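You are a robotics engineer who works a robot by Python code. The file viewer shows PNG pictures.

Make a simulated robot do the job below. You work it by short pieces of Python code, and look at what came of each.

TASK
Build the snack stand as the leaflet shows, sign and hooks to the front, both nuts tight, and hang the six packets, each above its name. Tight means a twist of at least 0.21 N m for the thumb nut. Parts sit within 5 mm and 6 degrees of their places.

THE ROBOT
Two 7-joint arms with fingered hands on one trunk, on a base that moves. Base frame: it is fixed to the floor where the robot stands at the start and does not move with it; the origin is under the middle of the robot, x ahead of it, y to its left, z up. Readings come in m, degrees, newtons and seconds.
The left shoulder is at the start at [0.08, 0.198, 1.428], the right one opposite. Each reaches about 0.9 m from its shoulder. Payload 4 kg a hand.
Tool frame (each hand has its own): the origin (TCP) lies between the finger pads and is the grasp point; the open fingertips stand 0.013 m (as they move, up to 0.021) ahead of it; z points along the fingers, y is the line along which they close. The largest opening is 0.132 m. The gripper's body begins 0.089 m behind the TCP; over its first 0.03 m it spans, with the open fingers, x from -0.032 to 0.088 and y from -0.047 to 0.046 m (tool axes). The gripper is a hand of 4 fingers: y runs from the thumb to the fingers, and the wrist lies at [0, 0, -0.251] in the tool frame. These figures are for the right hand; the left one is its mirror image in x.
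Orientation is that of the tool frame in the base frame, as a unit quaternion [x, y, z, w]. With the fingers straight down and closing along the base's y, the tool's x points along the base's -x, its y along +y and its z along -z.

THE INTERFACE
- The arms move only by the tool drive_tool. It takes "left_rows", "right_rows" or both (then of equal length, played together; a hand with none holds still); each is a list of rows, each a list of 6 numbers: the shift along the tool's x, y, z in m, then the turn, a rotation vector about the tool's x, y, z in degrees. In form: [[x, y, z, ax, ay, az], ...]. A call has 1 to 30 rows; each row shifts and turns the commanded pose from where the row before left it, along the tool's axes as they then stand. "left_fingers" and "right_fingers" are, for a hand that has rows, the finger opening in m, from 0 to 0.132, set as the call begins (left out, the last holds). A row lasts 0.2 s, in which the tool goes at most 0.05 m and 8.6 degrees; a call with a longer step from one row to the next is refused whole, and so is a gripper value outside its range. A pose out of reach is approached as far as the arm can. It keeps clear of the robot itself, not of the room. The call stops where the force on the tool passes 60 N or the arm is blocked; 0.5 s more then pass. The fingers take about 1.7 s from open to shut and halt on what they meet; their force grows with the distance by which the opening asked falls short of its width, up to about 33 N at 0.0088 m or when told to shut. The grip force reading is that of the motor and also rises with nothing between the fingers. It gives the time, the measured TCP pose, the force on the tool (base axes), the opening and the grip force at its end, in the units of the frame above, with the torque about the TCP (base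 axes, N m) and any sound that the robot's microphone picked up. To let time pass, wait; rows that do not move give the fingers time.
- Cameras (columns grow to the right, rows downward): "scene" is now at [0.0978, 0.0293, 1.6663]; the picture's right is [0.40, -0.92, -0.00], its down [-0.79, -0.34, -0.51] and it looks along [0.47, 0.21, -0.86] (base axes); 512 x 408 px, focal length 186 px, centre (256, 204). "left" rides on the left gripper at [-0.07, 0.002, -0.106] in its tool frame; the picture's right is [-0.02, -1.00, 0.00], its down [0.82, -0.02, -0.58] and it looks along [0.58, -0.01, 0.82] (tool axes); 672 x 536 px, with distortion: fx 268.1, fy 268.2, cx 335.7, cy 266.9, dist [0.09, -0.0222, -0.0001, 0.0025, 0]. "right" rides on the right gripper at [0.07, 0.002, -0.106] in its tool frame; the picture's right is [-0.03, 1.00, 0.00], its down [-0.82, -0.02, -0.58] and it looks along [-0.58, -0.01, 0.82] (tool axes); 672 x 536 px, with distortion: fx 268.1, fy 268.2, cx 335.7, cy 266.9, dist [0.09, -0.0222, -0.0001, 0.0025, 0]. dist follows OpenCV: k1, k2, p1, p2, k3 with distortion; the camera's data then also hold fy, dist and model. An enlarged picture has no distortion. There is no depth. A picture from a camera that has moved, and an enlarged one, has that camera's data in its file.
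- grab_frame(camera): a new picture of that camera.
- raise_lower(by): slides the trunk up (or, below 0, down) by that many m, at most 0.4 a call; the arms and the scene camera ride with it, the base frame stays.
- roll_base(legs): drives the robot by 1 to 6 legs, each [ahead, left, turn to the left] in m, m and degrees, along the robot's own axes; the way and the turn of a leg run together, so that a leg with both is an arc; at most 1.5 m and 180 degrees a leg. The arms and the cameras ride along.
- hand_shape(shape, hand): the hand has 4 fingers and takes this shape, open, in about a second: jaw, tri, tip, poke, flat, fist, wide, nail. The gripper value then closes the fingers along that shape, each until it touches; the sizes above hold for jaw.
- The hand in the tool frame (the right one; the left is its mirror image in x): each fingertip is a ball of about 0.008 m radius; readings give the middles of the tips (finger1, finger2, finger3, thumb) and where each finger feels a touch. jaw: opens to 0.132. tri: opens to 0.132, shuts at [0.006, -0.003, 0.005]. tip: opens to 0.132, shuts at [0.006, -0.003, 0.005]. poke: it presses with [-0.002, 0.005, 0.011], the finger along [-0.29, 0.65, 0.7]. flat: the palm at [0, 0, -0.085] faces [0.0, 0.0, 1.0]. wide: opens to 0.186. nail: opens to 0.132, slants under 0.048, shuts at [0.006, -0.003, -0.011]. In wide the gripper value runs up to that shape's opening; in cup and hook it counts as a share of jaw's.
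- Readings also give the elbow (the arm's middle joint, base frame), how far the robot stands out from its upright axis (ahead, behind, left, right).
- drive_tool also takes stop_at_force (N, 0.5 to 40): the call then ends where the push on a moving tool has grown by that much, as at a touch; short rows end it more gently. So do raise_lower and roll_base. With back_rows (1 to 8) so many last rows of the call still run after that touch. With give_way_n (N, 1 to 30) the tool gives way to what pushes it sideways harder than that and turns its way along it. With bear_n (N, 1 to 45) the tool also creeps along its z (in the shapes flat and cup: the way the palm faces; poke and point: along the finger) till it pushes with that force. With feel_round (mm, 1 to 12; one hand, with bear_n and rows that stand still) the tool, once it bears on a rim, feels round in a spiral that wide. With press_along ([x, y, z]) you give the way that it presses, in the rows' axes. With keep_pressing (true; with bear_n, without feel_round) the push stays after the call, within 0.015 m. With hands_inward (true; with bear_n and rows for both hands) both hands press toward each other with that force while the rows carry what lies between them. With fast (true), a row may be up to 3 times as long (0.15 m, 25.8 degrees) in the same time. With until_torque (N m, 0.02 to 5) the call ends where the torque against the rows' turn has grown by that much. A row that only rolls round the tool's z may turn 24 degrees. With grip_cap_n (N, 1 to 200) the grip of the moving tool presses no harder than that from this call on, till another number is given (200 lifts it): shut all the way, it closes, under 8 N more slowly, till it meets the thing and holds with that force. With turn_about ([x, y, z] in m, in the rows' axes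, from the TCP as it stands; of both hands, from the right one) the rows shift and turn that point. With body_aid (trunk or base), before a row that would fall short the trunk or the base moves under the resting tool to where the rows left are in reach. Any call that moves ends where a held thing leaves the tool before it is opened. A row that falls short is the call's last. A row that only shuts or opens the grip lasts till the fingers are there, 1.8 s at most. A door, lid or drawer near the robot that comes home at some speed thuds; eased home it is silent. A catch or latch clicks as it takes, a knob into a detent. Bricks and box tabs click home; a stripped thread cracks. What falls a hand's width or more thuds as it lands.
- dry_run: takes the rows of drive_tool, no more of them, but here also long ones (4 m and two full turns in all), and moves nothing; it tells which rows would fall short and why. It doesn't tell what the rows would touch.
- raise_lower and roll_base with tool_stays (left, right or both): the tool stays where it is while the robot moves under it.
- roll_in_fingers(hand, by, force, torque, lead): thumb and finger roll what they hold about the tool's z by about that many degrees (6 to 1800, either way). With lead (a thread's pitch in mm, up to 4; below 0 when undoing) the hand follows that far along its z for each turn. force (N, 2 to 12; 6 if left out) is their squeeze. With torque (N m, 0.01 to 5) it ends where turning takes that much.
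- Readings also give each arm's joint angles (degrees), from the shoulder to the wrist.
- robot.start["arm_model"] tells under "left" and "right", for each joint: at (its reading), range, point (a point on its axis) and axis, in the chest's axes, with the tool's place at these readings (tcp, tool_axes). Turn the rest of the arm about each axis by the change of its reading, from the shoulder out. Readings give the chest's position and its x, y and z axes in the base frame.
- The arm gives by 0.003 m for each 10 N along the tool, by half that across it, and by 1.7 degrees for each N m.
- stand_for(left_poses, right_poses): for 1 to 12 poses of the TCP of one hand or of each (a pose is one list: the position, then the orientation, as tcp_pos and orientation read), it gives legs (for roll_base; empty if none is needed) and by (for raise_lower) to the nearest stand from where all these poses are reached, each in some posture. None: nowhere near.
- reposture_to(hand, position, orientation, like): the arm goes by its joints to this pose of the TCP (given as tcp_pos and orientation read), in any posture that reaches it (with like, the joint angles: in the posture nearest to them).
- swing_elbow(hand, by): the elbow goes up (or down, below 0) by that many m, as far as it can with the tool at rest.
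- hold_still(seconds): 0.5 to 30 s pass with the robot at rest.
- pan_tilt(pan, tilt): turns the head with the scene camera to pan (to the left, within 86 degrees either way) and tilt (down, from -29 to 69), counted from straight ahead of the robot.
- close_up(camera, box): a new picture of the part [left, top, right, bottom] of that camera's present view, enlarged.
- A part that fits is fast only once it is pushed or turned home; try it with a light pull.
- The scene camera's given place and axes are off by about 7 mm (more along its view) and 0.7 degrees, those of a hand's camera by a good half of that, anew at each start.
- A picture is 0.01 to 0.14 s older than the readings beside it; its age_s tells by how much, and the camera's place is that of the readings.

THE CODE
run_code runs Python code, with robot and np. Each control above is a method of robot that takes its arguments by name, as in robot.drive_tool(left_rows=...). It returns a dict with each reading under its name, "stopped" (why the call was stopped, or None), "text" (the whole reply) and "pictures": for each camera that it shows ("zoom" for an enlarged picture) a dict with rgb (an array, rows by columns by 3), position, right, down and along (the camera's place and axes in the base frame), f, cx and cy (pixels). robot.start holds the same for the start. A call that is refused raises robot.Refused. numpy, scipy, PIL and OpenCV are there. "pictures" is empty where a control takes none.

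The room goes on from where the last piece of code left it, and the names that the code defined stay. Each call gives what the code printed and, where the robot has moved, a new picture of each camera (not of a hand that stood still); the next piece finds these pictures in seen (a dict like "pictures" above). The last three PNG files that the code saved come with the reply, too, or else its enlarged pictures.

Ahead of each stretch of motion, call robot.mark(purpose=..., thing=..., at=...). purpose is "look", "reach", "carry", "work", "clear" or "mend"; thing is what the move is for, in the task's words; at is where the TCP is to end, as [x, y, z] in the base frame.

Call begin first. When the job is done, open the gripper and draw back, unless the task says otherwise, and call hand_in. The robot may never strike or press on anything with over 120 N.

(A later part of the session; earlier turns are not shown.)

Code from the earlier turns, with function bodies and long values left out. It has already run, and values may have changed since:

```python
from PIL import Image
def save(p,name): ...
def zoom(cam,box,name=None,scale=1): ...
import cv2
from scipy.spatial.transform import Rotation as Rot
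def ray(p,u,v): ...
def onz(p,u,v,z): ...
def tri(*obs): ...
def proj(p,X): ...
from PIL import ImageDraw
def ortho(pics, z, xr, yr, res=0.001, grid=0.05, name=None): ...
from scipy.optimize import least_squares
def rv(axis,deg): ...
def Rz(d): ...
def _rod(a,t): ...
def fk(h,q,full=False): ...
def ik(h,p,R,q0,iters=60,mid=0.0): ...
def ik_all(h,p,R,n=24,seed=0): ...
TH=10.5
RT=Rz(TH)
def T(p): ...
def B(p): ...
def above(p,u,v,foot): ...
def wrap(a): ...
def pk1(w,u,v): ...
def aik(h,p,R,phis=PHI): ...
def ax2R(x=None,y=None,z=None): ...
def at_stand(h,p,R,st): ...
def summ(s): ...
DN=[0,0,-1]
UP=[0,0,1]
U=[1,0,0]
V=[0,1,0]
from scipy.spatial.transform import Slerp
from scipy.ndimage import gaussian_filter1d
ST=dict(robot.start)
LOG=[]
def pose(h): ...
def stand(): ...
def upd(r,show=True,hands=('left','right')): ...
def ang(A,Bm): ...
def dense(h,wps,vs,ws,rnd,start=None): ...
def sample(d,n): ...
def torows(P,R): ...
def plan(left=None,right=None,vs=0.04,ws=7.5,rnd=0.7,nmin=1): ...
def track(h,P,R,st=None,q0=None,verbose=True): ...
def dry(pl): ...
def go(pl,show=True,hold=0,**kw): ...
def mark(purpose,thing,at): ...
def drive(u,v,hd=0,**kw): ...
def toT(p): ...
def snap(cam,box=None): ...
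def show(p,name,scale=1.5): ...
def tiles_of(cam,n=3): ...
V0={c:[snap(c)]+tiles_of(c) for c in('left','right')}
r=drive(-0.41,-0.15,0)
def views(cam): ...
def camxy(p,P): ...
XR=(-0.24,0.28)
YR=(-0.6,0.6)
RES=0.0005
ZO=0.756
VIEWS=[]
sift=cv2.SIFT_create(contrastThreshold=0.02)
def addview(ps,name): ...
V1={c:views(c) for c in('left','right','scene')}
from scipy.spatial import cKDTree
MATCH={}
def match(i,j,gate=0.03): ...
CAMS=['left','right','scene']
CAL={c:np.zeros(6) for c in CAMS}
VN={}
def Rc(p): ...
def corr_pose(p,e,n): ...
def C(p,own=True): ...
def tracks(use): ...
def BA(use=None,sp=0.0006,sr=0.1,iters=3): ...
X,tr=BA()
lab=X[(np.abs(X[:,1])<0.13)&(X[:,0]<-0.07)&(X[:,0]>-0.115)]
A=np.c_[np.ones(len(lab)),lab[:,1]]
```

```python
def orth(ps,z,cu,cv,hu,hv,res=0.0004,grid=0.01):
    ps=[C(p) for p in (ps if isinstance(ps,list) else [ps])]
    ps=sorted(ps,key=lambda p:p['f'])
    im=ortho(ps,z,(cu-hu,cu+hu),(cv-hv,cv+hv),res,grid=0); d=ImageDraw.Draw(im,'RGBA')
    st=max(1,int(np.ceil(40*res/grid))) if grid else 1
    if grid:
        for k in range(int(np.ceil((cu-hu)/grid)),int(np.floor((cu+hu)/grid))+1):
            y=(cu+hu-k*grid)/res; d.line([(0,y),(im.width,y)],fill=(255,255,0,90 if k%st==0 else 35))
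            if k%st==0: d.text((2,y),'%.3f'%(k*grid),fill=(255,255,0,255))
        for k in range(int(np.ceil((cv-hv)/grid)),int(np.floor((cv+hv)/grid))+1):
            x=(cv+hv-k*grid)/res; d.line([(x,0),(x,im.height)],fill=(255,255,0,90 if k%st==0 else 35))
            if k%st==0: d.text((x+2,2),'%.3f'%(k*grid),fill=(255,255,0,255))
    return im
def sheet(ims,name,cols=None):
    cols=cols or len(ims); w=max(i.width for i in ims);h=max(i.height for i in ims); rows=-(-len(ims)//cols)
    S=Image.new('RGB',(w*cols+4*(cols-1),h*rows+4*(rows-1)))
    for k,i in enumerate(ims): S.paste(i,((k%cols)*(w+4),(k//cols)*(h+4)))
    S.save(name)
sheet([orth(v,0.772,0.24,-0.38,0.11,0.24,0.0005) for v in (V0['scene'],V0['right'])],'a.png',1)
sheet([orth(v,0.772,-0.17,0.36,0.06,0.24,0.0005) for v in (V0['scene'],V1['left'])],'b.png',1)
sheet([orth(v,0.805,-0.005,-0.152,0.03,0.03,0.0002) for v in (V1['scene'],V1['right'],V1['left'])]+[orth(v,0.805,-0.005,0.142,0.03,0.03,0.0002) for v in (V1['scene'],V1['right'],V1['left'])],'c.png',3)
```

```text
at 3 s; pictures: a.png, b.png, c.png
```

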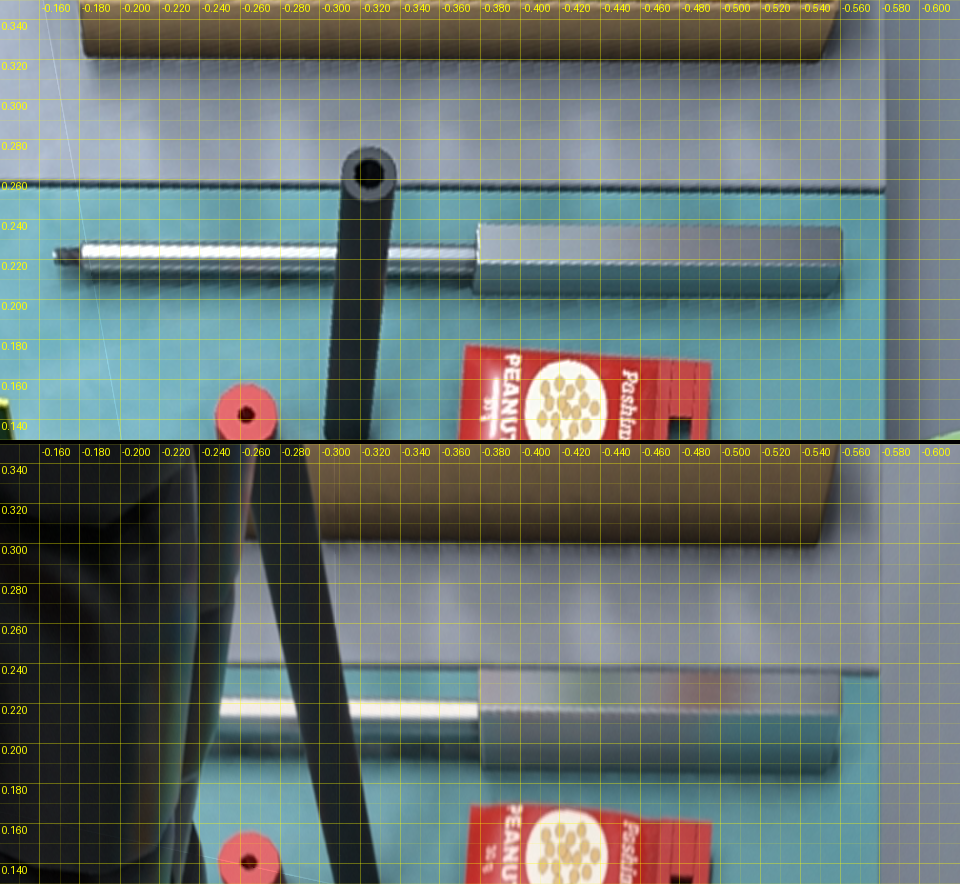

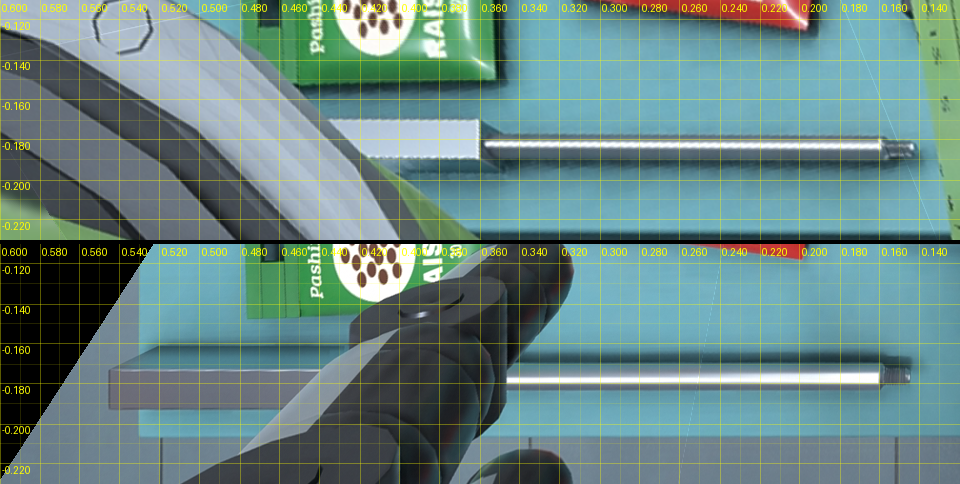

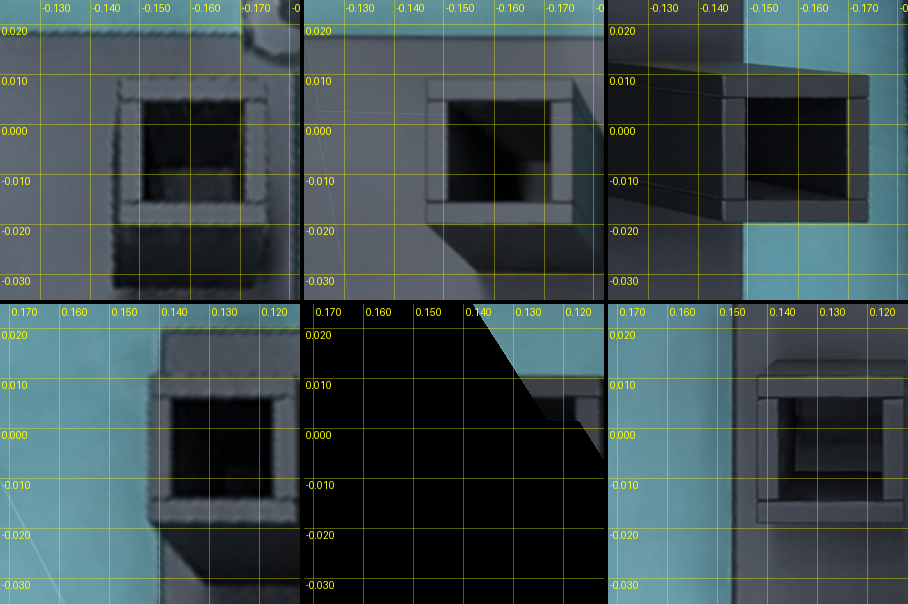

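```python
RV=ax2R(x=V,z=DN)
pl=plan(left=[([-0.18,0.398,0.985],RV)],right=[([0.227,-0.415,0.985],RV)])
r=dry(pl)
# check the later paths from the lowered trunk
st=stand(); st[3]-=0.12
RR=ax2R(x=UP,z=V); RL=ax2R(x=DN,z=U)
for h,p0,wps in (('right',[0.227,-0.415,0.865],[([0.227,-0.415,0.766],RV),([0.22,-0.415,0.98],RV),([0.12,-0.3,1.10],RR),([-0.005,-0.166,1.0],RR),([-0.005,-0.166,0.91],RR)]),):
    d=dense(h,wps,0.04,7.5,0.3,start=(np.array(p0),RV)); P,R=sample(d,int(d[0])+2)
    for ph,b,q,mg in at_stand(h,P[0],R[0],st)[:4]: print(b,np.round(q)); track(h,P,R,st,q)
```

```text
left ok, least margin 16 at 1 end q [  67  -22   66   65   54 -140  -13] phi [12, 12, 12, 12, 12, 12, 12, 12, 12, 12, 12, 12, 12, 12]
right ok, least margin 15 at 1 end q [  7  32  30  34 139 119 133] phi [16, 16, 12, 12, 12, 12, 12, 8, 8, 8, 8, 4, 0, 0]
14 rows; dry: every row is in reach
left fingertips at the last pose, as now bent (base frame): [[0.399, 0.737, 0.981], [0.392, 0.772, 0.981], [0.247, 0.745, 0.981], [0.253, 0.709, 0.981]]
right fingertips at the last pose, as now bent (base frame): [[0.94, 0.045, 0.981], [0.946, 0.01, 0.981], [0.8, -0.017, 0.98], [0.794, 0.018, 0.981]]
-1 [   7.   31.   47.   11.   34. -108.   27.]
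right ok, least margin 7 at 17 end q [  12  -22   49   50  132 -127   32] phi [-8, -12, -16, -8, 0, 4, 8, 12, 12, 12, 12, 12, 8, 8, 8, 4, 4, 0, 0, -4, -4, -4, -4, -4, -4, -8, -12, -16, -20]
1 [  7.  31.  47.  11. 146. 108. 139.]
right no continuous path at 15 of 29 [ 0.1655 -0.3524  1.0454]  -[4..8]m8 [ 20.  23.  59.  27. 154. 160. 108.]
-1 [   7.   30.   40.   22.   37. -113.   30.]
right ok, least margin 7 at 17 end q [  12  -22   49   50  132 -127   32] phi [-8, -12, -16, -8, 0, 4, 8, 12, 12, 12, 12, 12, 8, 8, 8, 4, 4, 0, 0, -4, -4, -4, -4, -4, -4, -8, -12, -16, -20]
1 [  7.  30.  40.  22. 143. 113. 136.]
right no continuous path at 15 of 29 [ 0.1655 -0.3524  1.0454]  -[4..8]m8 [ 20.  23.  59.  27. 154. 160. 108.]
at 3 s; pictures: scene
```

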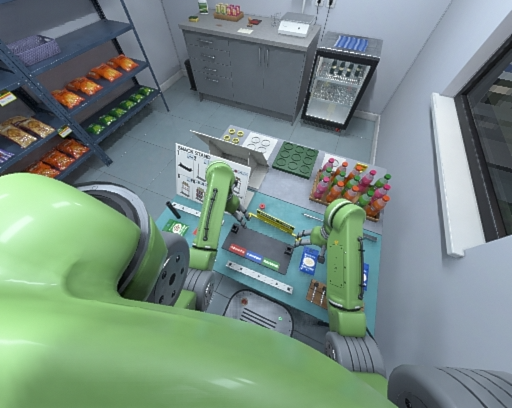

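```python
RR=ax2R(x=UP,z=U); RL=ax2R(x=DN,z=U)
st=np.array([-0.60,-0.015,0,1.31])
for h,p0,br,wps in (('right',[0.036,-0.28,0.98],1,[([-0.03,-0.2,1.03],RR),([-0.005,-0.161,0.97],RR),([-0.005,-0.161,0.91],RR)]),('left',[-0.37,0.53,0.98],-1,[([-0.1,0.2,1.03],RL),([-0.005,0.128,0.97],RL),([-0.005,0.128,0.91],RL)])):
    d=dense(h,wps,0.04,7.5,0.3,start=(np.array(p0),RV)); P,R=sample(d,int(d[0])+2)
    for ph,b,q,mg in [s for s in at_stand(h,P[0],R[0],st) if s[1]==br][:2]: print(b,np.round(q)); track(h,P,R,st,q)
mark('reach','posts',[0.227,-0.415,0.766])
r=go(pl,left_fingers=0.036,right_fingers=0.036)
print(ST['left_fingertips'],ST['right_fingertips'])
V2={c:views(c) for c in('left','right','scene')}
for c in V2: addview(V2[c],c+'2')
def rematch():
    for i in range(len(VIEWS)):
        for j in range(i):
            if (i,j) not in MATCH: MATCH[i,j]=match(i,j)
rematch(); X,tr=BA()
lab=X[(np.abs(X[:,1])<0.13)&(X[:,0]<-0.07)&(X[:,0]>-0.115)]; print('label z',np.median(lab[:,2]))
f=V2['scene'][0]; c=proj(f,[0.1,0.3,0.85])[0]; show(snap('scene',[c[0]-42,c[1]-34,c[0]+43,c[1]+34]),'a.png',2)
```

```text
1 [  7.  32.  60.   8. 136. 126. 129.]
right no continuous path at 8 of 21 [ 0.0053 -0.2427  1.0033]  -[12..36]m49 [ 16.  21.   2. 109. 163. 128. 161.]
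1 [  7.  31.  54.  19. 131. 132. 125.]
right no continuous path at 8 of 21 [ 0.0053 -0.2427  1.0033]  -[12..36]m49 [ 16.  21.   2. 109. 163. 128. 161.]
-1 [  66.  -27.   94.   51.   70. -159.    3.]
left no continuous path at 2 of 22 [-0.3436  0.4977  0.9849]  no [  67.  -28.   94.   50.   77. -163.   11.]
t 7.1 stopped: None stand [-0.409 -0.151 -0.2    1.421]
  left [-0.1789  0.3975  0.9855] x [ 0.002  1.    -0.003] z [-0.    -0.003 -1.   ] F [-1.2 -1.8 -0.7] M [ 0.01 -0.02 -0.03] w 0.0352 gf 0.2 q [  67  -16   54   75   61 -149   -6] elb [-0.298  0.127  1.152]
  right [ 0.2249 -0.4159  0.9858] x [0.005 1.    0.002] z [-0.001  0.002 -1.   ] F [-0.3 -0.  -0.4] M [-0.01 -0.01 -0.01] w 0.0353 gf 0.0 q [  7  35  20  47 136 126 129] elb [-0.084 -0.38   1.216]
  extra {"left joints allow a turn about the tool's z of": [180.0, -190.0], "right joints allow a turn about the tool's z of": [40.0, -310.0]}
[[-0.0184, 0.0248, 0.0047], [0.0173, 0.0257, 0.0049], [0.018, -0.0249, 0.0051], [-0.0178, -0.0262, 0.0052]] [[0.0175, 0.0252, 0.0043], [-0.0181, 0.0258, 0.0048], [-0.0183, -0.0252, 0.0051], [0.0174, -0.0259, 0.0047]]
left [ 4.94 -3.43  1.27  0.15 -0.08  0.2 ] +- [0.69 1.38 1.73 0.14 0.1  0.08]
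right [-0.96 -1.05  0.86 -0.04 -0.22  0.17] +- [0.7  1.27 1.71 0.1  0.09 0.08]
scene [-1.88 -4.28 -7.02  0.02  0.71  0.78] +- [1.45 1.53 1.92 0.09 0.1  0.09]
  left0 [ 0.03  0.51  0.   -0.06  0.02 -0.02] 151
  right0 [ 0.16 -0.25 -0.24 -0.05  0.04  0.07] 314
  scene0 [-0.04  0.24  0.09  0.    0.01 -0.01] 1081
  left1 [ 0.05 -0.3   0.32  0.06 -0.   -0.03] 420
  right1 [-0.21  0.26  0.89  0.04 -0.02 -0.  ] 686
  scene1 [-0.37 -0.49  0.09 -0.03  0.04 -0.03] 1195
  left2 [ 0.12 -0.35 -0.28  0.01 -0.03  0.06] 107
  right2 [ 0.02 -0.05 -0.62  0.   -0.04 -0.05] 299
  scene2 [ 0.38  0.2  -0.24  0.    0.01 -0.01] 1882
2357 tracks, median err mm 0.0777527946309727
label z 0.7614726751261327
at 7 s; pictures: scene, right, left, a.png
```

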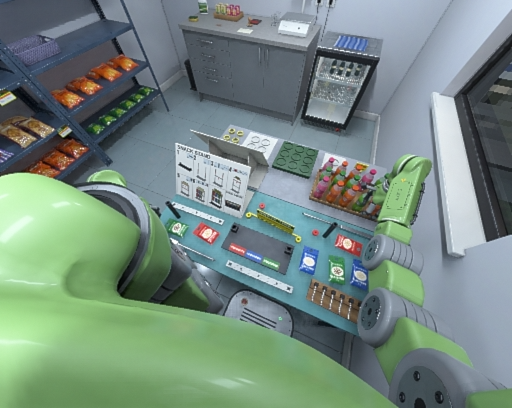

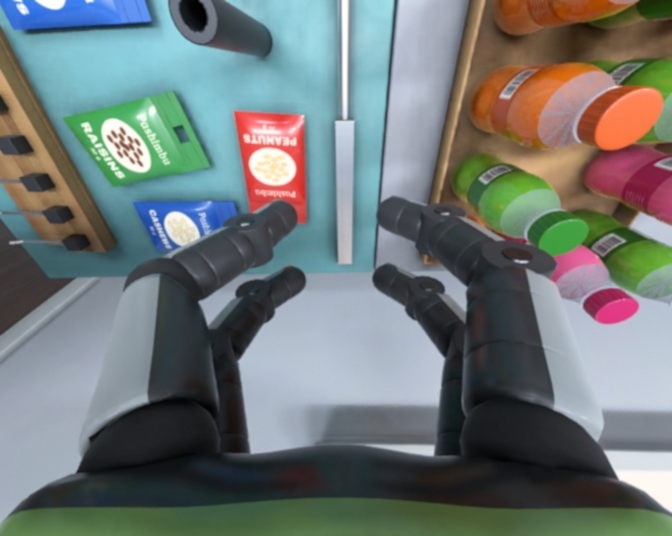

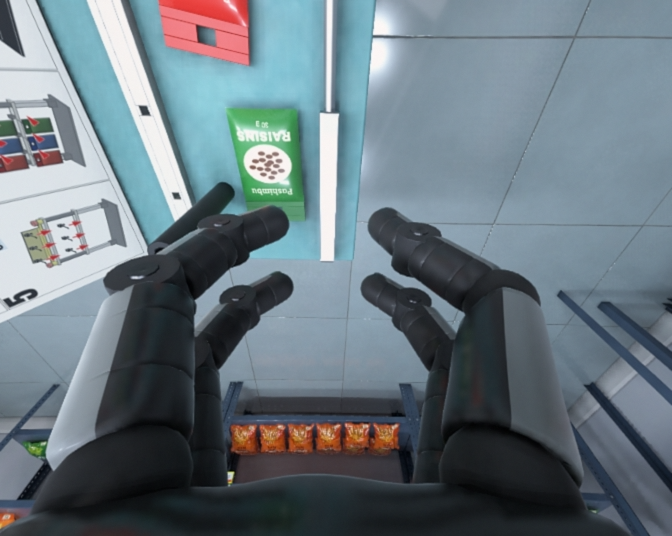

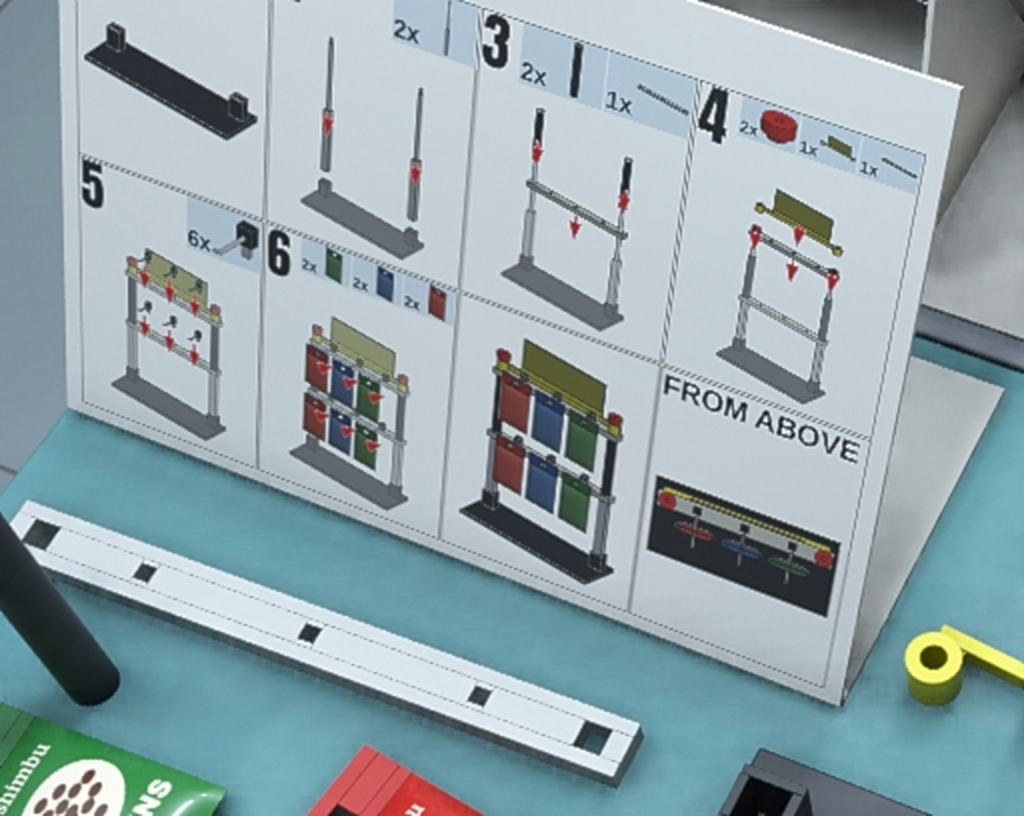

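```python
sheet([orth(v,0.769,0.225,-0.43,0.03,0.15,0.0003) for v in (V0['scene'],V2['scene'],V0['right'],V2['right'])],'a.png',1)
sheet([orth(v,0.769,-0.18,0.42,0.03,0.15,0.0003) for v in (V0['scene'],V1['left'],V2['left'])],'b.png',1)
for st in ([-0.60,-0.015,0,1.31],[-0.60,-0.015,0,1.42]):
  for h,p,R in (('right',[-0.005,-0.161,0.97],RR),('left',[-0.005,0.128,0.97],RL)):
    s=at_stand(h,p,R,st); print(h,st); [print('  ',a,b,np.round(c),round(d)) for a,b,c,d in s if a%12==0]
```

```text
right [-0.6, -0.015, 0, 1.31]
   -24.0 -1 [ -11.  -54.   89.   38. -141.  -24. -116.] 6
   -24.0 1 [-11. -54.  89.  38.  27.  24.  52.] 6
   -12.0 -1 [ -11.  -42.   58.   68. -112.  -14. -151.] 21
   -12.0 1 [-11. -42.  58.  68.  61.  14.  22.] 24
left [-0.6, -0.015, 0, 1.31]
   -24.0 -1 [ -12.  -54.   89.   38. -139.  -24. -117.] 6
   -24.0 1 [-12. -54.  89.  38.  28.  24.  51.] 6
   -12.0 -1 [ -12.  -42.   58.   68. -111.  -15. -152.] 20
   -12.0 1 [-12. -42.  58.  68.  62.  15.  21.] 24
right [-0.6, -0.015, 0, 1.42]
   -36.0 -1 [ -11.  -33.   62.   31. -149.  -36. -100.] 15
   -36.0 1 [-11. -33.  62.  31.  13.  36.  62.] 29
   -24.0 -1 [ -11.  -19.   21.   70. -141.  -24. -116.] 23
   -24.0 1 [-11. -19.  21.  70.  27.  24.  52.] 47
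left [-0.6, -0.015, 0, 1.42]
   -36.0 -1 [ -12.  -33.   62.   31. -148.  -36. -100.] 16
   -36.0 1 [-12. -33.  62.  31.  13.  36.  61.] 29
   -24.0 -1 [ -12.  -19.   21.   70. -139.  -24. -117.] 25
   -24.0 1 [-12. -19.  21.  70.  28.  24.  51.] 47
at 7 s; pictures: a.png, b.png
```

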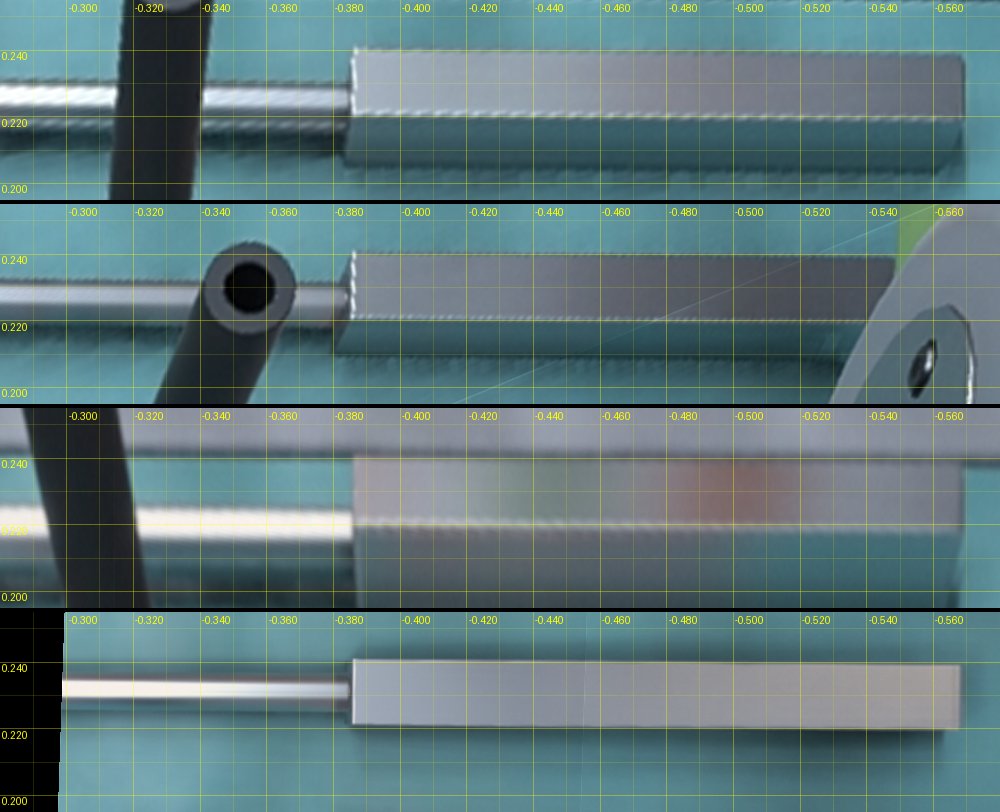

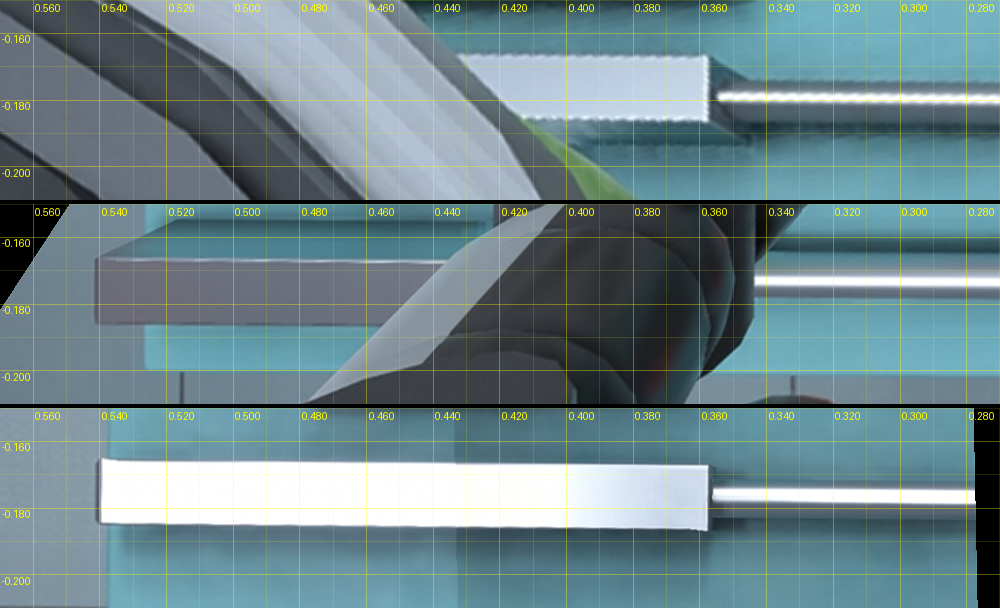

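```python
mark('reach','posts',[0.2305,-0.423,0.7645])
r=upd(robot.raise_lower(by=-0.19))
Rr=Rz(-0.47)@RV; Rl=Rz(-0.6)@RV
pl=plan(left=[([-0.1763,0.3945,0.785],Rl),([-0.1763,0.3945,0.7645],Rl)],right=[([0.2305,-0.423,0.785],Rr),([0.2305,-0.423,0.7645],Rr)],vs=0.008,rnd=0.3)
r=go(pl,stop_at_force=6)
a=snap('left',[236,150,436,310]);b=snap('right',[236,150,436,310])
sheet([Image.fromarray(a['rgb']),Image.fromarray(b['rgb'])],'a.png')
```

```text
t 9.8 stopped: None stand [-0.41  -0.152 -0.206  1.236]
  left [-0.1803  0.3982  0.7958] x [-0.001  1.    -0.003] z [-0.    -0.003 -1.   ] F [ 0.5 -0.4 -0.5] M [-0.02 -0.02 -0.01] w 0.0352 gf 0.1 q [  67  -14   50   78   62 -151   -5] elb [-0.3    0.127  0.959]
  right [ 0.2238 -0.415   0.7964] x [0.005 1.    0.002] z [-0.001  0.002 -1.   ] F [ 0.1 -0.3  1. ] M [-0.02  0.02  0.02] w 0.0353 gf 0.1 q [  7  36  15  50 135 127 128] elb [-0.083 -0.379  1.026]
t 11.8 stopped: None stand [-0.41  -0.152 -0.2    1.236]
  left [-0.1767  0.3945  0.7641] x [0.009 1.    0.004] z [ 0.005  0.004 -1.   ] F [0.2 0.1 1.3] M [ 0.    0.   -0.03] w 0.0349 gf 0.0 q [  67  -12   42   80   56 -142  -11] elb [-0.299  0.124  0.947]
  right [ 0.2298 -0.4235  0.7654] x [0.005 1.    0.002] z [-0.001  0.002 -1.   ] F [-0.7  0.7 -0.1] M [-0.    0.03 -0.03] w 0.0354 gf 0.1 q [  7  40   9  46 141 117 133] elb [-0.073 -0.385  1.021]
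  extra {'left_touch': [None, None, [0.0166, -0.025, 0.0147], None], 'right_touch': [None, [-0.0203, 0.0251, 0.0142], [-0.0195, -0.0251, 0.0156], None], "left joints allow a turn about the tool's z of": [170.0, -200.0], "right joints allow a turn about the tool's z of": [40.0, -310.0]}
at 12 s; pictures: scene, right, left, a.png
```

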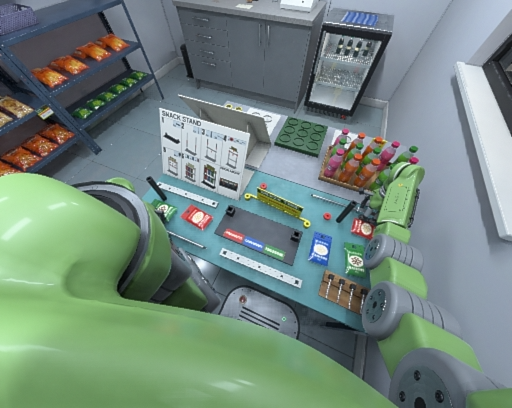

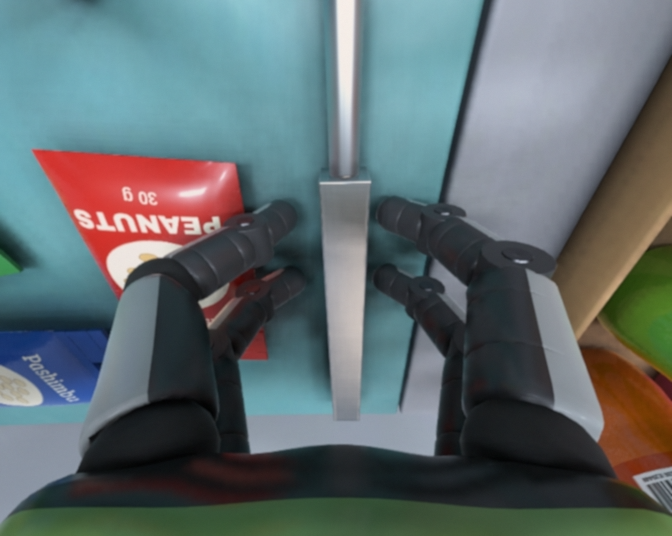

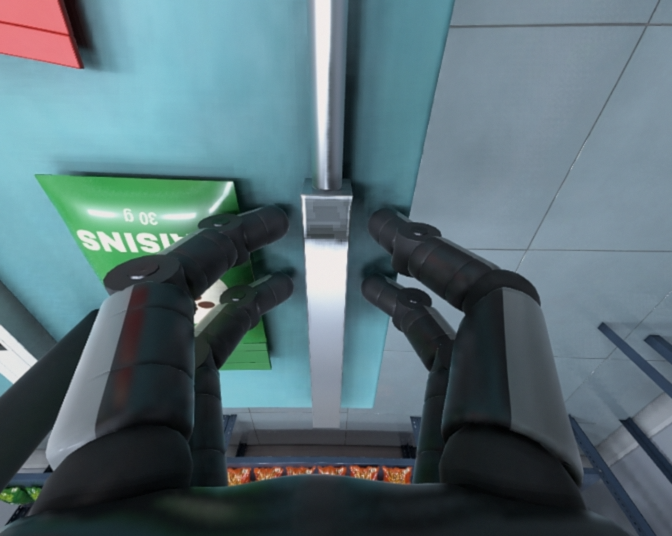

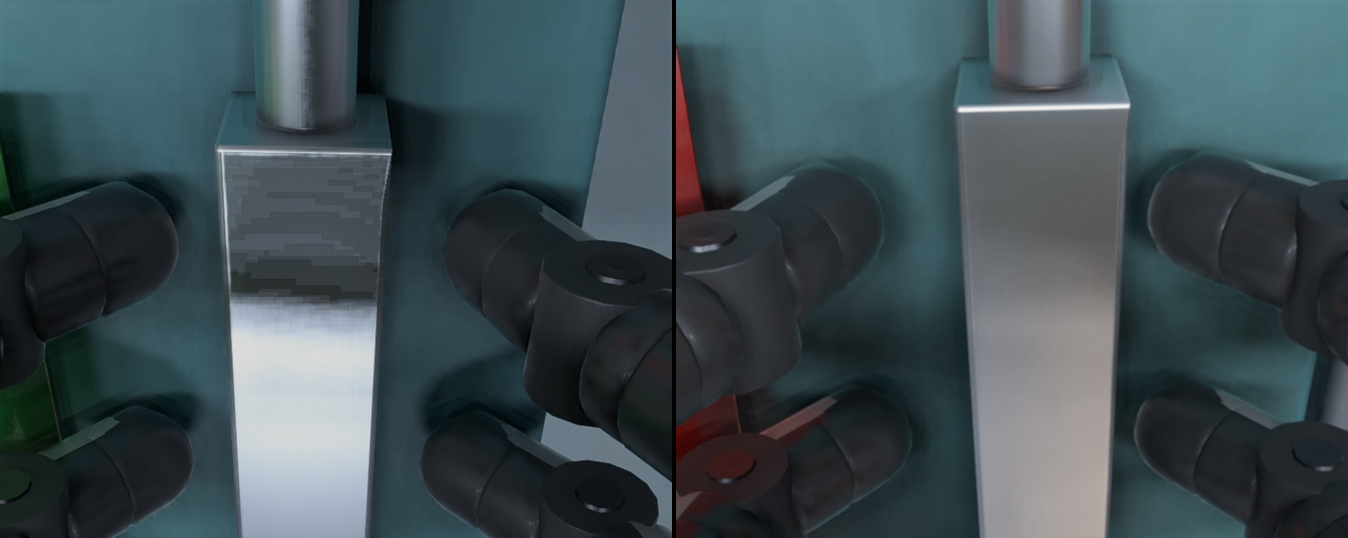

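```python
V3={c:views(c) for c in('left','right','scene')}
for c in V3: addview(V3[c],c+'3')
pr,Rr0=pose('right'); pl_,Rl0=pose('left')
pl=plan(left=[(pl_+[0.0004,0,0.001],None)],right=[(pr+[0.0026,0,0.001],None)],nmin=1)
r=go(pl,hold=4,left_fingers=0.0,right_fingers=0.0)
print(ST['left_fingertips'],ST['right_fingertips'])
mark('carry','posts',[0.2305,-0.423,0.95])
r=upd(robot.raise_lower(by=0.185))
print(ST['left_fingertips'],ST['right_fingertips'])
V4={c:views(c) for c in('left','right','scene')}
for c in V4: addview(V4[c],c+'4')
show(V4['left'][0],'a.png',0.3)
```

```text
t 14.0 stopped: None stand [-0.409 -0.151 -0.206  1.234]
  left [-0.1767  0.3942  0.7658] x [0.009 1.    0.001] z [ 0.004  0.001 -1.   ] F [ 0.1  0.2 -0.1] M [ 0.02 -0.    0.06] w 0.0162 gf 33.3 q [  67  -12   43   80   56 -142  -11] elb [-0.304  0.119  0.944]
  right [ 0.2336 -0.4227  0.7644] x [0.005 1.    0.003] z [-0.003  0.003 -1.   ] F [ 0.2  0.4 -0.1] M [0. 0. 0.] w 0.0162 gf 32.8 q [  7  41   9  46 141 117 134] elb [-0.072 -0.385  1.026]
  extra {'left_mean force': [-0.06, -0.13, 0.08], 'left_touch': [[-0.0177, 0.0118, 0.0046], [0.0175, 0.0113, 0.0038], [0.0174, -0.009, 0.0037], [-0.0184, -0.0091, 0.0039]], 'right_mean force': [-0.02, -0.17, -0.08], 'right_touch': [[0.0181, 0.0098, 0.0045], [-0.0182, 0.0096, 0.0057], [-0.0179, -0.0097, 0.0046], [0.0177, -0.0102, 0.0033]], "left joints allow a turn about the tool's z of": [170.0, -200.0], "right joints allow a turn about the tool's z of": [40.0, -310.0]}
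[[-0.0181, 0.0155, 0.0058], [0.0179, 0.0148, 0.0037], [0.0187, -0.014, 0.0038], [-0.018, -0.0133, 0.0043]] [[0.0185, 0.0152, 0.0044], [-0.0179, 0.0146, 0.0046], [-0.0182, -0.0141, 0.0048], [0.0182, -0.0138, 0.004]]
t 16.7 stopped: None stand [-0.408 -0.151 -0.206  1.418]
  left [-0.1755  0.3952  0.9503] x [0.009 1.    0.001] z [ 0.004  0.001 -1.   ] F [-1.2  0.9 -2.2] M [-0.01  0.05  0.  ] w 0.0162 gf 33.3 q [  67  -13   44   79   56 -142  -11] elb [-0.299  0.116  1.13 ]
  right [ 0.2331 -0.4237  0.9517] x [0.005 1.    0.003] z [-0.003  0.003 -1.   ] F [-0.1  0.1 -2.7] M [ 0.01 -0.01 -0.05] w 0.0162 gf 33.2 q [  7  40  10  45 141 117 133] elb [-0.075 -0.384  1.21 ]
  extra {'left_touch': [[-0.018, 0.0117, 0.0049], [0.0181, 0.0112, 0.0037], [0.0183, -0.0086, 0.004], [-0.0177, -0.0089, 0.0043]], 'right_touch': [[0.0175, 0.0097, 0.0052], [-0.0185, 0.0098, 0.0048], [-0.0177, -0.0107, 0.0052], [0.0177, -0.0104, 0.0042]]}
[[-0.0181, 0.0155, 0.0058], [0.0179, 0.0148, 0.0037], [0.0187, -0.014, 0.0038], [-0.018, -0.0133, 0.0043]] [[0.0185, 0.0152, 0.0044], [-0.0179, 0.0146, 0.0046], [-0.0182, -0.0141, 0.0048], [0.0182, -0.0138, 0.004]]
at 17 s; pictures: scene, right, left, a.png
```

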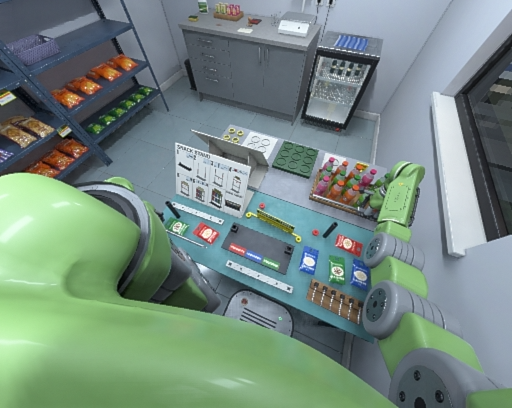

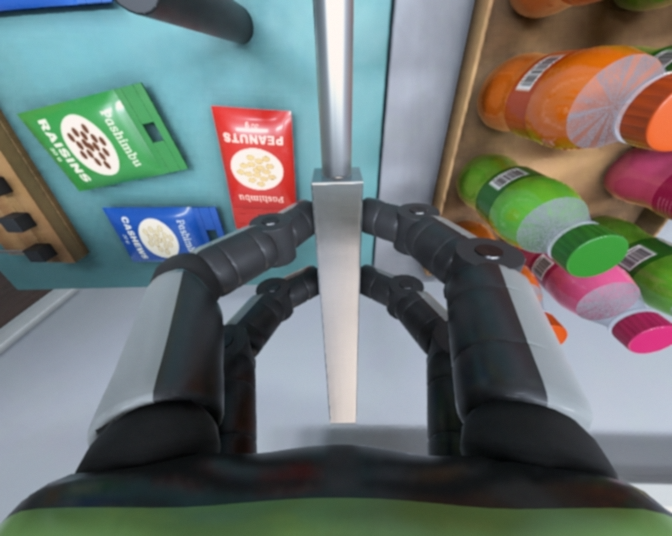

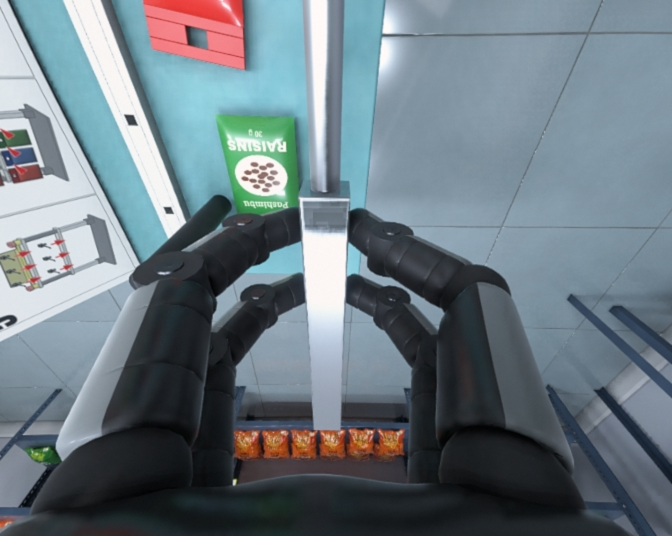

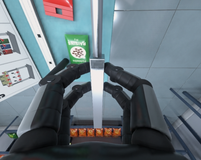

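```python
mark('carry','posts',[0.04,-0.29,0.95])
r=drive(-0.60,-0.017,0)
def fkT(h,q,st=None,full=False):
    st=stand() if st is None else st; Q=Rz(st[2]); o=np.array([st[0],st[1],st[3]]); p,R,pts,ax=fk(h,q,True)
    return (Q@p+o,Q@R,pts@Q.T+o) if full else (Q@p+o,Q@R)
def jpath(h,qs,pg,Rg,n=24):
    "waypoints along a joint-space line from now through qs, shifted to match measured start and exact goal"
    qs=[np.array(ST[h+'_joint angles'])]+[np.array(q,float) for q in qs]; s=np.linspace(0,len(qs)-1,n+1)
    Q=np.c_[[np.interp(s,range(len(qs)),np.array(qs)[:,k]) for k in range(7)]].T; F=[fkT(h,q) for q in Q]
    p0,R0=pose(h); d0=p0-F[0][0]; d1=np.array(pg)-F[-1][0]; w0=Rot.from_matrix(R0@F[0][1].T).as_rotvec(); w1=Rot.from_matrix(Rg@F[-1][1].T).as_rotvec()
    return [(F[i][0]+d0+(d1-d0)*i/n,Rot.from_rotvec(w0+(w1-w0)*i/n).as_matrix()@F[i][1]) for i in range(1,n+1)],Q
def best(h,p,R,br,phi=None,st=None):
    s=[x for x in at_stand(h,p,R,stand() if st is None else st) if x[1]==br]
    return (max(s,key=lambda x:x[3]) if phi is None else min(s,key=lambda x:abs(x[0]-phi)))[2]
gR=np.array([-0.009,-0.163,0.985]); gL=np.array([-0.009,0.125,0.985])
for h,g,Rg,sg in(('right',gR,RR,1),('left',gL,RL,-1)):
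    q=best(h,g,Rg,1); w,Q=jpath(h,[q],g,Rg,12); print(h,np.round(q))
    for (p,R),qq in zip(w,Q[1:]): print('  ',np.round(p,2),'bot',np.round(p-sg*0.145*R[:,0],2),'top',np.round(p+sg*0.25*R[:,0],2),'z',np.round(R[:,2],2),np.round(qq[4:]))
```

```text
t 19.1 stopped: None stand [-0.607 -0.017  0.138  1.419]
  left [-0.3763  0.5284  0.9505] x [0.003 1.    0.001] z [ 0.002  0.001 -1.   ] F [ 0.3 -0.1 -1.8] M [-0.01  0.    0.  ] w 0.0162 gf 32.9 q [  66  -13   44   79   56 -143  -11] elb [-0.498  0.251  1.131]
  right [ 0.0364 -0.2862  0.9515] x [-0.001  1.     0.001] z [ 0.007  0.001 -1.   ] F [-1.2  0.  -2.4] M [ 0.03 -0.02 -0.01] w 0.0162 gf 33.0 q [  7  40  10  46 141 117 133] elb [-0.271 -0.251  1.206]
  extra {'left_touch': [[-0.0174, 0.0108, 0.0035], [0.0181, 0.011, 0.0045], [0.0188, -0.0082, 0.0041], [-0.0185, -0.0097, 0.0045]], 'right_touch': [[0.0182, 0.0106, 0.005], [-0.018, 0.011, 0.0051], [-0.0179, -0.0105, 0.0056], [0.0177, -0.0093, 0.0045]]}
right [-11. -17.  16.  78.  35.  20.  46.]
   [ 0.03 -0.33  0.93] bot [ 0.06 -0.47  0.97] top [-0.02 -0.09  0.87] z [ 0.05 -0.23 -0.97] [132. 109. 126.]
   [ 0.03 -0.36  0.92] bot [ 0.09 -0.48  0.99] top [-0.08 -0.17  0.81] z [ 0.11 -0.44 -0.89] [123. 101. 119.]
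   [ 0.03 -0.39  0.93] bot [ 0.12 -0.47  1.02] top [-0.12 -0.26  0.78] z [ 0.2  -0.61 -0.77] [115.  93. 112.]
   [ 0.03 -0.41  0.95] bot [ 0.14 -0.44  1.04] top [-0.15 -0.35  0.79] z [ 0.3  -0.73 -0.61] [106.  85. 104.]
   [ 0.04 -0.41  0.97] bot [ 0.16 -0.4   1.05] top [-0.17 -0.44  0.83] z [ 0.41 -0.79 -0.45] [97. 76. 97.]
   [ 0.04 -0.4   0.99] bot [ 0.16 -0.34  1.05] top [-0.16 -0.5   0.89] z [ 0.53 -0.8  -0.28] [88. 68. 90.]
   [ 0.05 -0.38  1.01] bot [ 0.16 -0.28  1.03] top [-0.14 -0.54  0.98] z [ 0.66 -0.74 -0.13] [79. 60. 83.]
   [ 0.05 -0.34  1.02] bot [ 0.14 -0.23  1.  ] top [-0.11 -0.53  1.07] z [ 0.77 -0.64 -0.01] [70. 52. 75.]
   [ 0.05 -0.3   1.03] bot [ 0.11 -0.19  0.96] top [-0.07 -0.49  1.15] z [ 0.87 -0.49  0.06] [62. 44. 68.]
   [ 0.03 -0.25  1.02] bot [ 0.08 -0.17  0.91] top [-0.03 -0.4   1.21] z [ 0.94 -0.33  0.09] [53. 36. 61.]
   [ 0.02 -0.21  1.01] bot [ 0.03 -0.16  0.87] top [-0.01 -0.29  1.24] z [ 0.99 -0.16  0.07] [44. 28. 54.]
   [-0.01 -0.16  0.98] bot [-0.01 -0.16  0.84] top [-0.01 -0.16  1.23] z [ 1.  0. -0.] [35. 20. 46.]
left [-12. -17.  16.  78.  37.  20.  44.]
   [-0.3   0.51  0.93] bot [-0.31  0.65  0.93] top [-0.28  0.26  0.94] z [ 0.16  0.   -0.99] [  54. -129.   -6.]
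   [-0.23  0.48  0.92] bot [-0.26  0.62  0.91] top [-0.19  0.23  0.94] z [ 0.3  -0.01 -0.95] [  53. -115.   -2.]
   [-0.17  0.44  0.92] bot [-0.21  0.58  0.9 ] top [-0.1   0.2   0.95] z [ 0.44 -0.02 -0.9 ] [  51. -102.    3.]
   [-0.11  0.41  0.92] bot [-0.16  0.54  0.88] top [-0.03  0.18  0.98] z [ 0.56 -0.03 -0.83] [ 50. -88.   8.]
   [-0.07  0.37  0.92] bot [-0.12  0.49  0.86] top [0.02 0.15 1.01] z [ 0.67 -0.04 -0.74] [ 48. -75.  12.]
   [-0.03  0.33  0.92] bot [-0.09  0.44  0.85] top [0.06 0.13 1.05] z [ 0.76 -0.05 -0.65] [ 46. -61.  17.]
   [-0.01  0.29  0.93] bot [-0.06  0.39  0.84] top [0.08 0.11 1.09] z [ 0.84 -0.05 -0.54] [ 45. -48.  21.]
   [0.01 0.25 0.94] bot [-0.04  0.33  0.83] top [0.09 0.1  1.13] z [ 0.9  -0.06 -0.43] [ 43. -34.  26.]
   [0.02 0.21 0.95] bot [-0.02  0.28  0.83] top [0.09 0.1  1.17] z [ 0.94 -0.05 -0.32] [ 42. -20.  31.]
   [0.02 0.18 0.96] bot [-0.01  0.22  0.83] top [0.06 0.1  1.2 ] z [ 0.98 -0.04 -0.21] [40. -7. 35.]
   [0.01 0.15 0.97] bot [-0.01  0.17  0.83] top [0.03 0.11 1.22] z [ 0.99 -0.02 -0.1 ] [38.  7. 40.]
   [-0.01  0.12  0.98] bot [-0.01  0.12  0.84] top [-0.01  0.12  1.24] z [ 1. -0. -0.] [37. 20. 44.]
at 19 s; pictures: scene, right, left
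```

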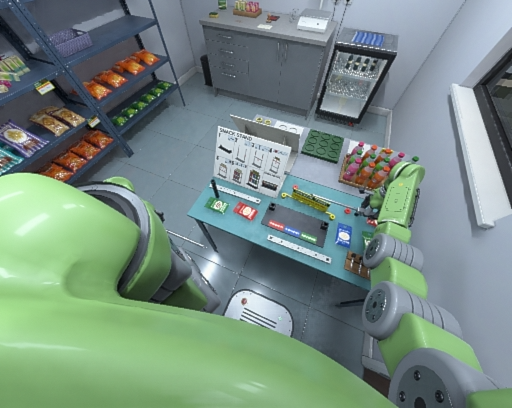

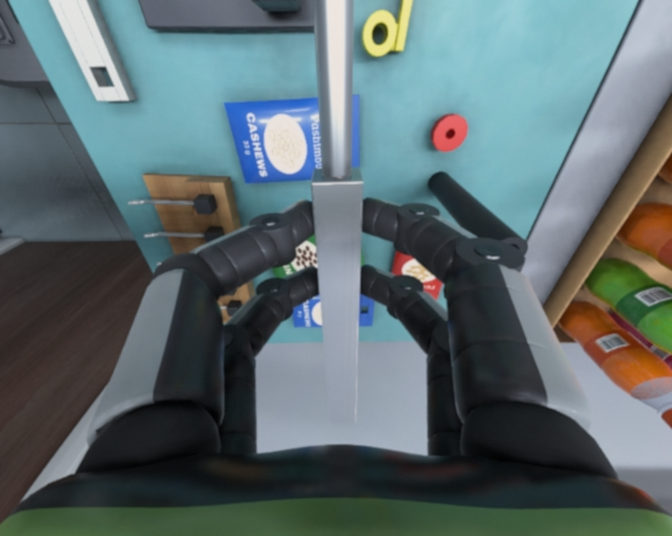

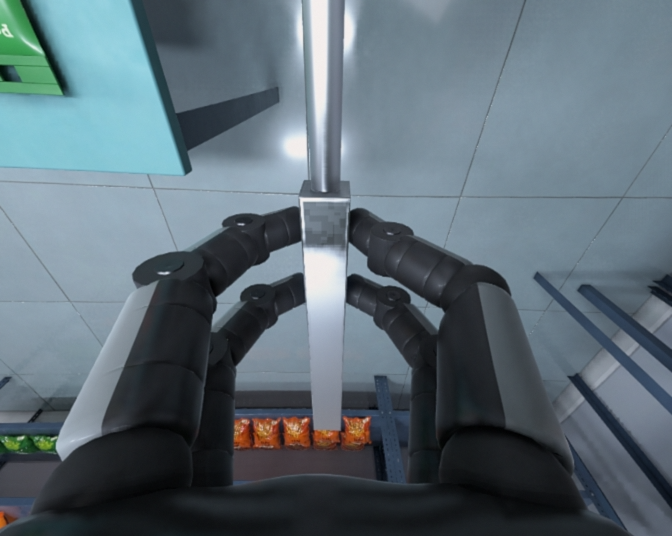

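```python
V5={c:views(c) for c in('right','scene')}
for c in V5: addview(V5[c],c+'5')
def bump(w,d,peak=0.4):
    n=len(w); out=[]
    for i,(p,R) in enumerate(w):
        s=(i+1)/n; k=np.sin(np.pi/2*s/peak) if s<peak else np.cos(np.pi/2*(s-peak)/(1-peak)); out.append((p+k*np.array(d),R))
    return out
wR,_=jpath('right',[best('right',gR,RR,1)],gR,RR); wL,_=jpath('left',[best('left',gL,RL,1)],gL,RL)
wR=bump(wR,[-0.02,0.02,0.115],0.27); wL=bump(wL,[-0.07,-0.02,0.07],0.5)
pl=plan(left=wL,right=wR,ws=8.0,rnd=0.3)
for h,sg in(('right',1),('left',-1)):
    P,R=pl[h]; print(h)
    for p,Rm in list(zip(P,R))[::3]: print('  ',np.round(p,2),'bot',np.round(p-sg*0.145*Rm[:,0],2),'top',np.round(p+sg*0.25*Rm[:,0],2))
r=dry(pl)
```

```text
right
   [ 0.04 -0.29  0.95] bot [ 0.04 -0.43  0.95] top [ 0.04 -0.04  0.95]
   [ 0.02 -0.32  0.99] bot [ 0.06 -0.46  1.02] top [-0.04 -0.09  0.92]
   [ 0.01 -0.36  1.03] bot [ 0.08 -0.46  1.1 ] top [-0.11 -0.18  0.9 ]
   [ 0.01 -0.38  1.05] bot [ 0.11 -0.44  1.14] top [-0.16 -0.28  0.9 ]
   [ 0.02 -0.39  1.07] bot [ 0.13 -0.39  1.16] top [-0.18 -0.39  0.92]
   [ 0.02 -0.39  1.09] bot [ 0.14 -0.33  1.15] top [-0.18 -0.47  0.98]
   [ 0.03 -0.36  1.1 ] bot [ 0.14 -0.27  1.12] top [-0.16 -0.52  1.06]
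   [ 0.04 -0.33  1.1 ] bot [ 0.13 -0.22  1.07] top [-0.12 -0.52  1.14]
   [ 0.03 -0.28  1.09] bot [ 0.1  -0.18  1.01] top [-0.08 -0.47  1.21]
   [ 0.03 -0.24  1.06] bot [ 0.06 -0.16  0.94] top [-0.04 -0.38  1.26]
   [ 0.01 -0.19  1.02] bot [ 0.02 -0.15  0.88] top [-0.01 -0.25  1.26]
   [-0.01 -0.16  0.99] bot [-0.01 -0.16  0.84] top [-0.01 -0.16  1.24]
left
   [-0.38  0.53  0.95] bot [-0.38  0.67  0.95] top [-0.38  0.28  0.95]
   [-0.33  0.5   0.95] bot [-0.34  0.65  0.95] top [-0.31  0.26  0.95]
   [-0.27  0.47  0.96] bot [-0.3   0.61  0.95] top [-0.23  0.23  0.97]
   [-0.22  0.43  0.97] bot [-0.26  0.57  0.95] top [-0.16  0.19  1.  ]
   [-0.17  0.39  0.98] bot [-0.22  0.52  0.94] top [-0.09  0.16  1.04]
   [-0.13  0.34  0.99] bot [-0.18  0.46  0.93] top [-0.04  0.13  1.08]
   [-0.09  0.29  1.  ] bot [-0.15  0.4   0.92] top [0.   0.1  1.13]
   [-0.06  0.25  1.  ] bot [-0.11  0.34  0.9 ] top [0.03 0.09 1.18]
   [-0.04  0.2   1.  ] bot [-0.08  0.27  0.88] top [0.04 0.08 1.21]
   [-0.02  0.17  1.  ] bot [-0.05  0.21  0.86] top [0.03 0.09 1.23]
   [-0.01  0.14  0.99] bot [-0.02  0.16  0.85] top [0.01 0.11 1.24]
   [-0.01  0.12  0.98] bot [-0.01  0.12  0.84] top [-0.01  0.13  1.23]
left ok, least margin 25 at 29 end q [-12 -26  36  62  29  24  51] phi [12, 12, 12, 12, 12, 12, 12, 12, 12, 12, 12, 12, 12, 12, 12, 12, 8, 8, 4, 4, 0, 0, -4, -4, -8, -12, -16, -20, -24, -24, -24, -24, -24]
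right ok, least margin 27 at 1 end q [-11 -17  16  78  35  20  46] phi [0, 4, 8, 8, 8, 8, 8, 8, 8, 8, 8, 8, 8, 8, 4, 4, 0, 0, -4, -4, -4, -8, -12, -12, -16, -16, -20, -20, -20, -20, -20, -20, -20]
33 rows; dry: every row is in reach
left fingertips at the last pose, as now bent (base frame): [[0.543, 0.531, 1.01], [0.539, 0.535, 0.974], [0.543, 0.506, 0.97], [0.547, 0.502, 1.006]]
right fingertips at the last pose, as now bent (base frame): [[0.623, 0.176, 1.031], [0.624, 0.185, 0.996], [0.622, 0.213, 1.003], [0.619, 0.203, 1.038]]
at 19 s; pictures: scene, 216_zoom.png, 217_zoom.png, 218_zoom.png
```

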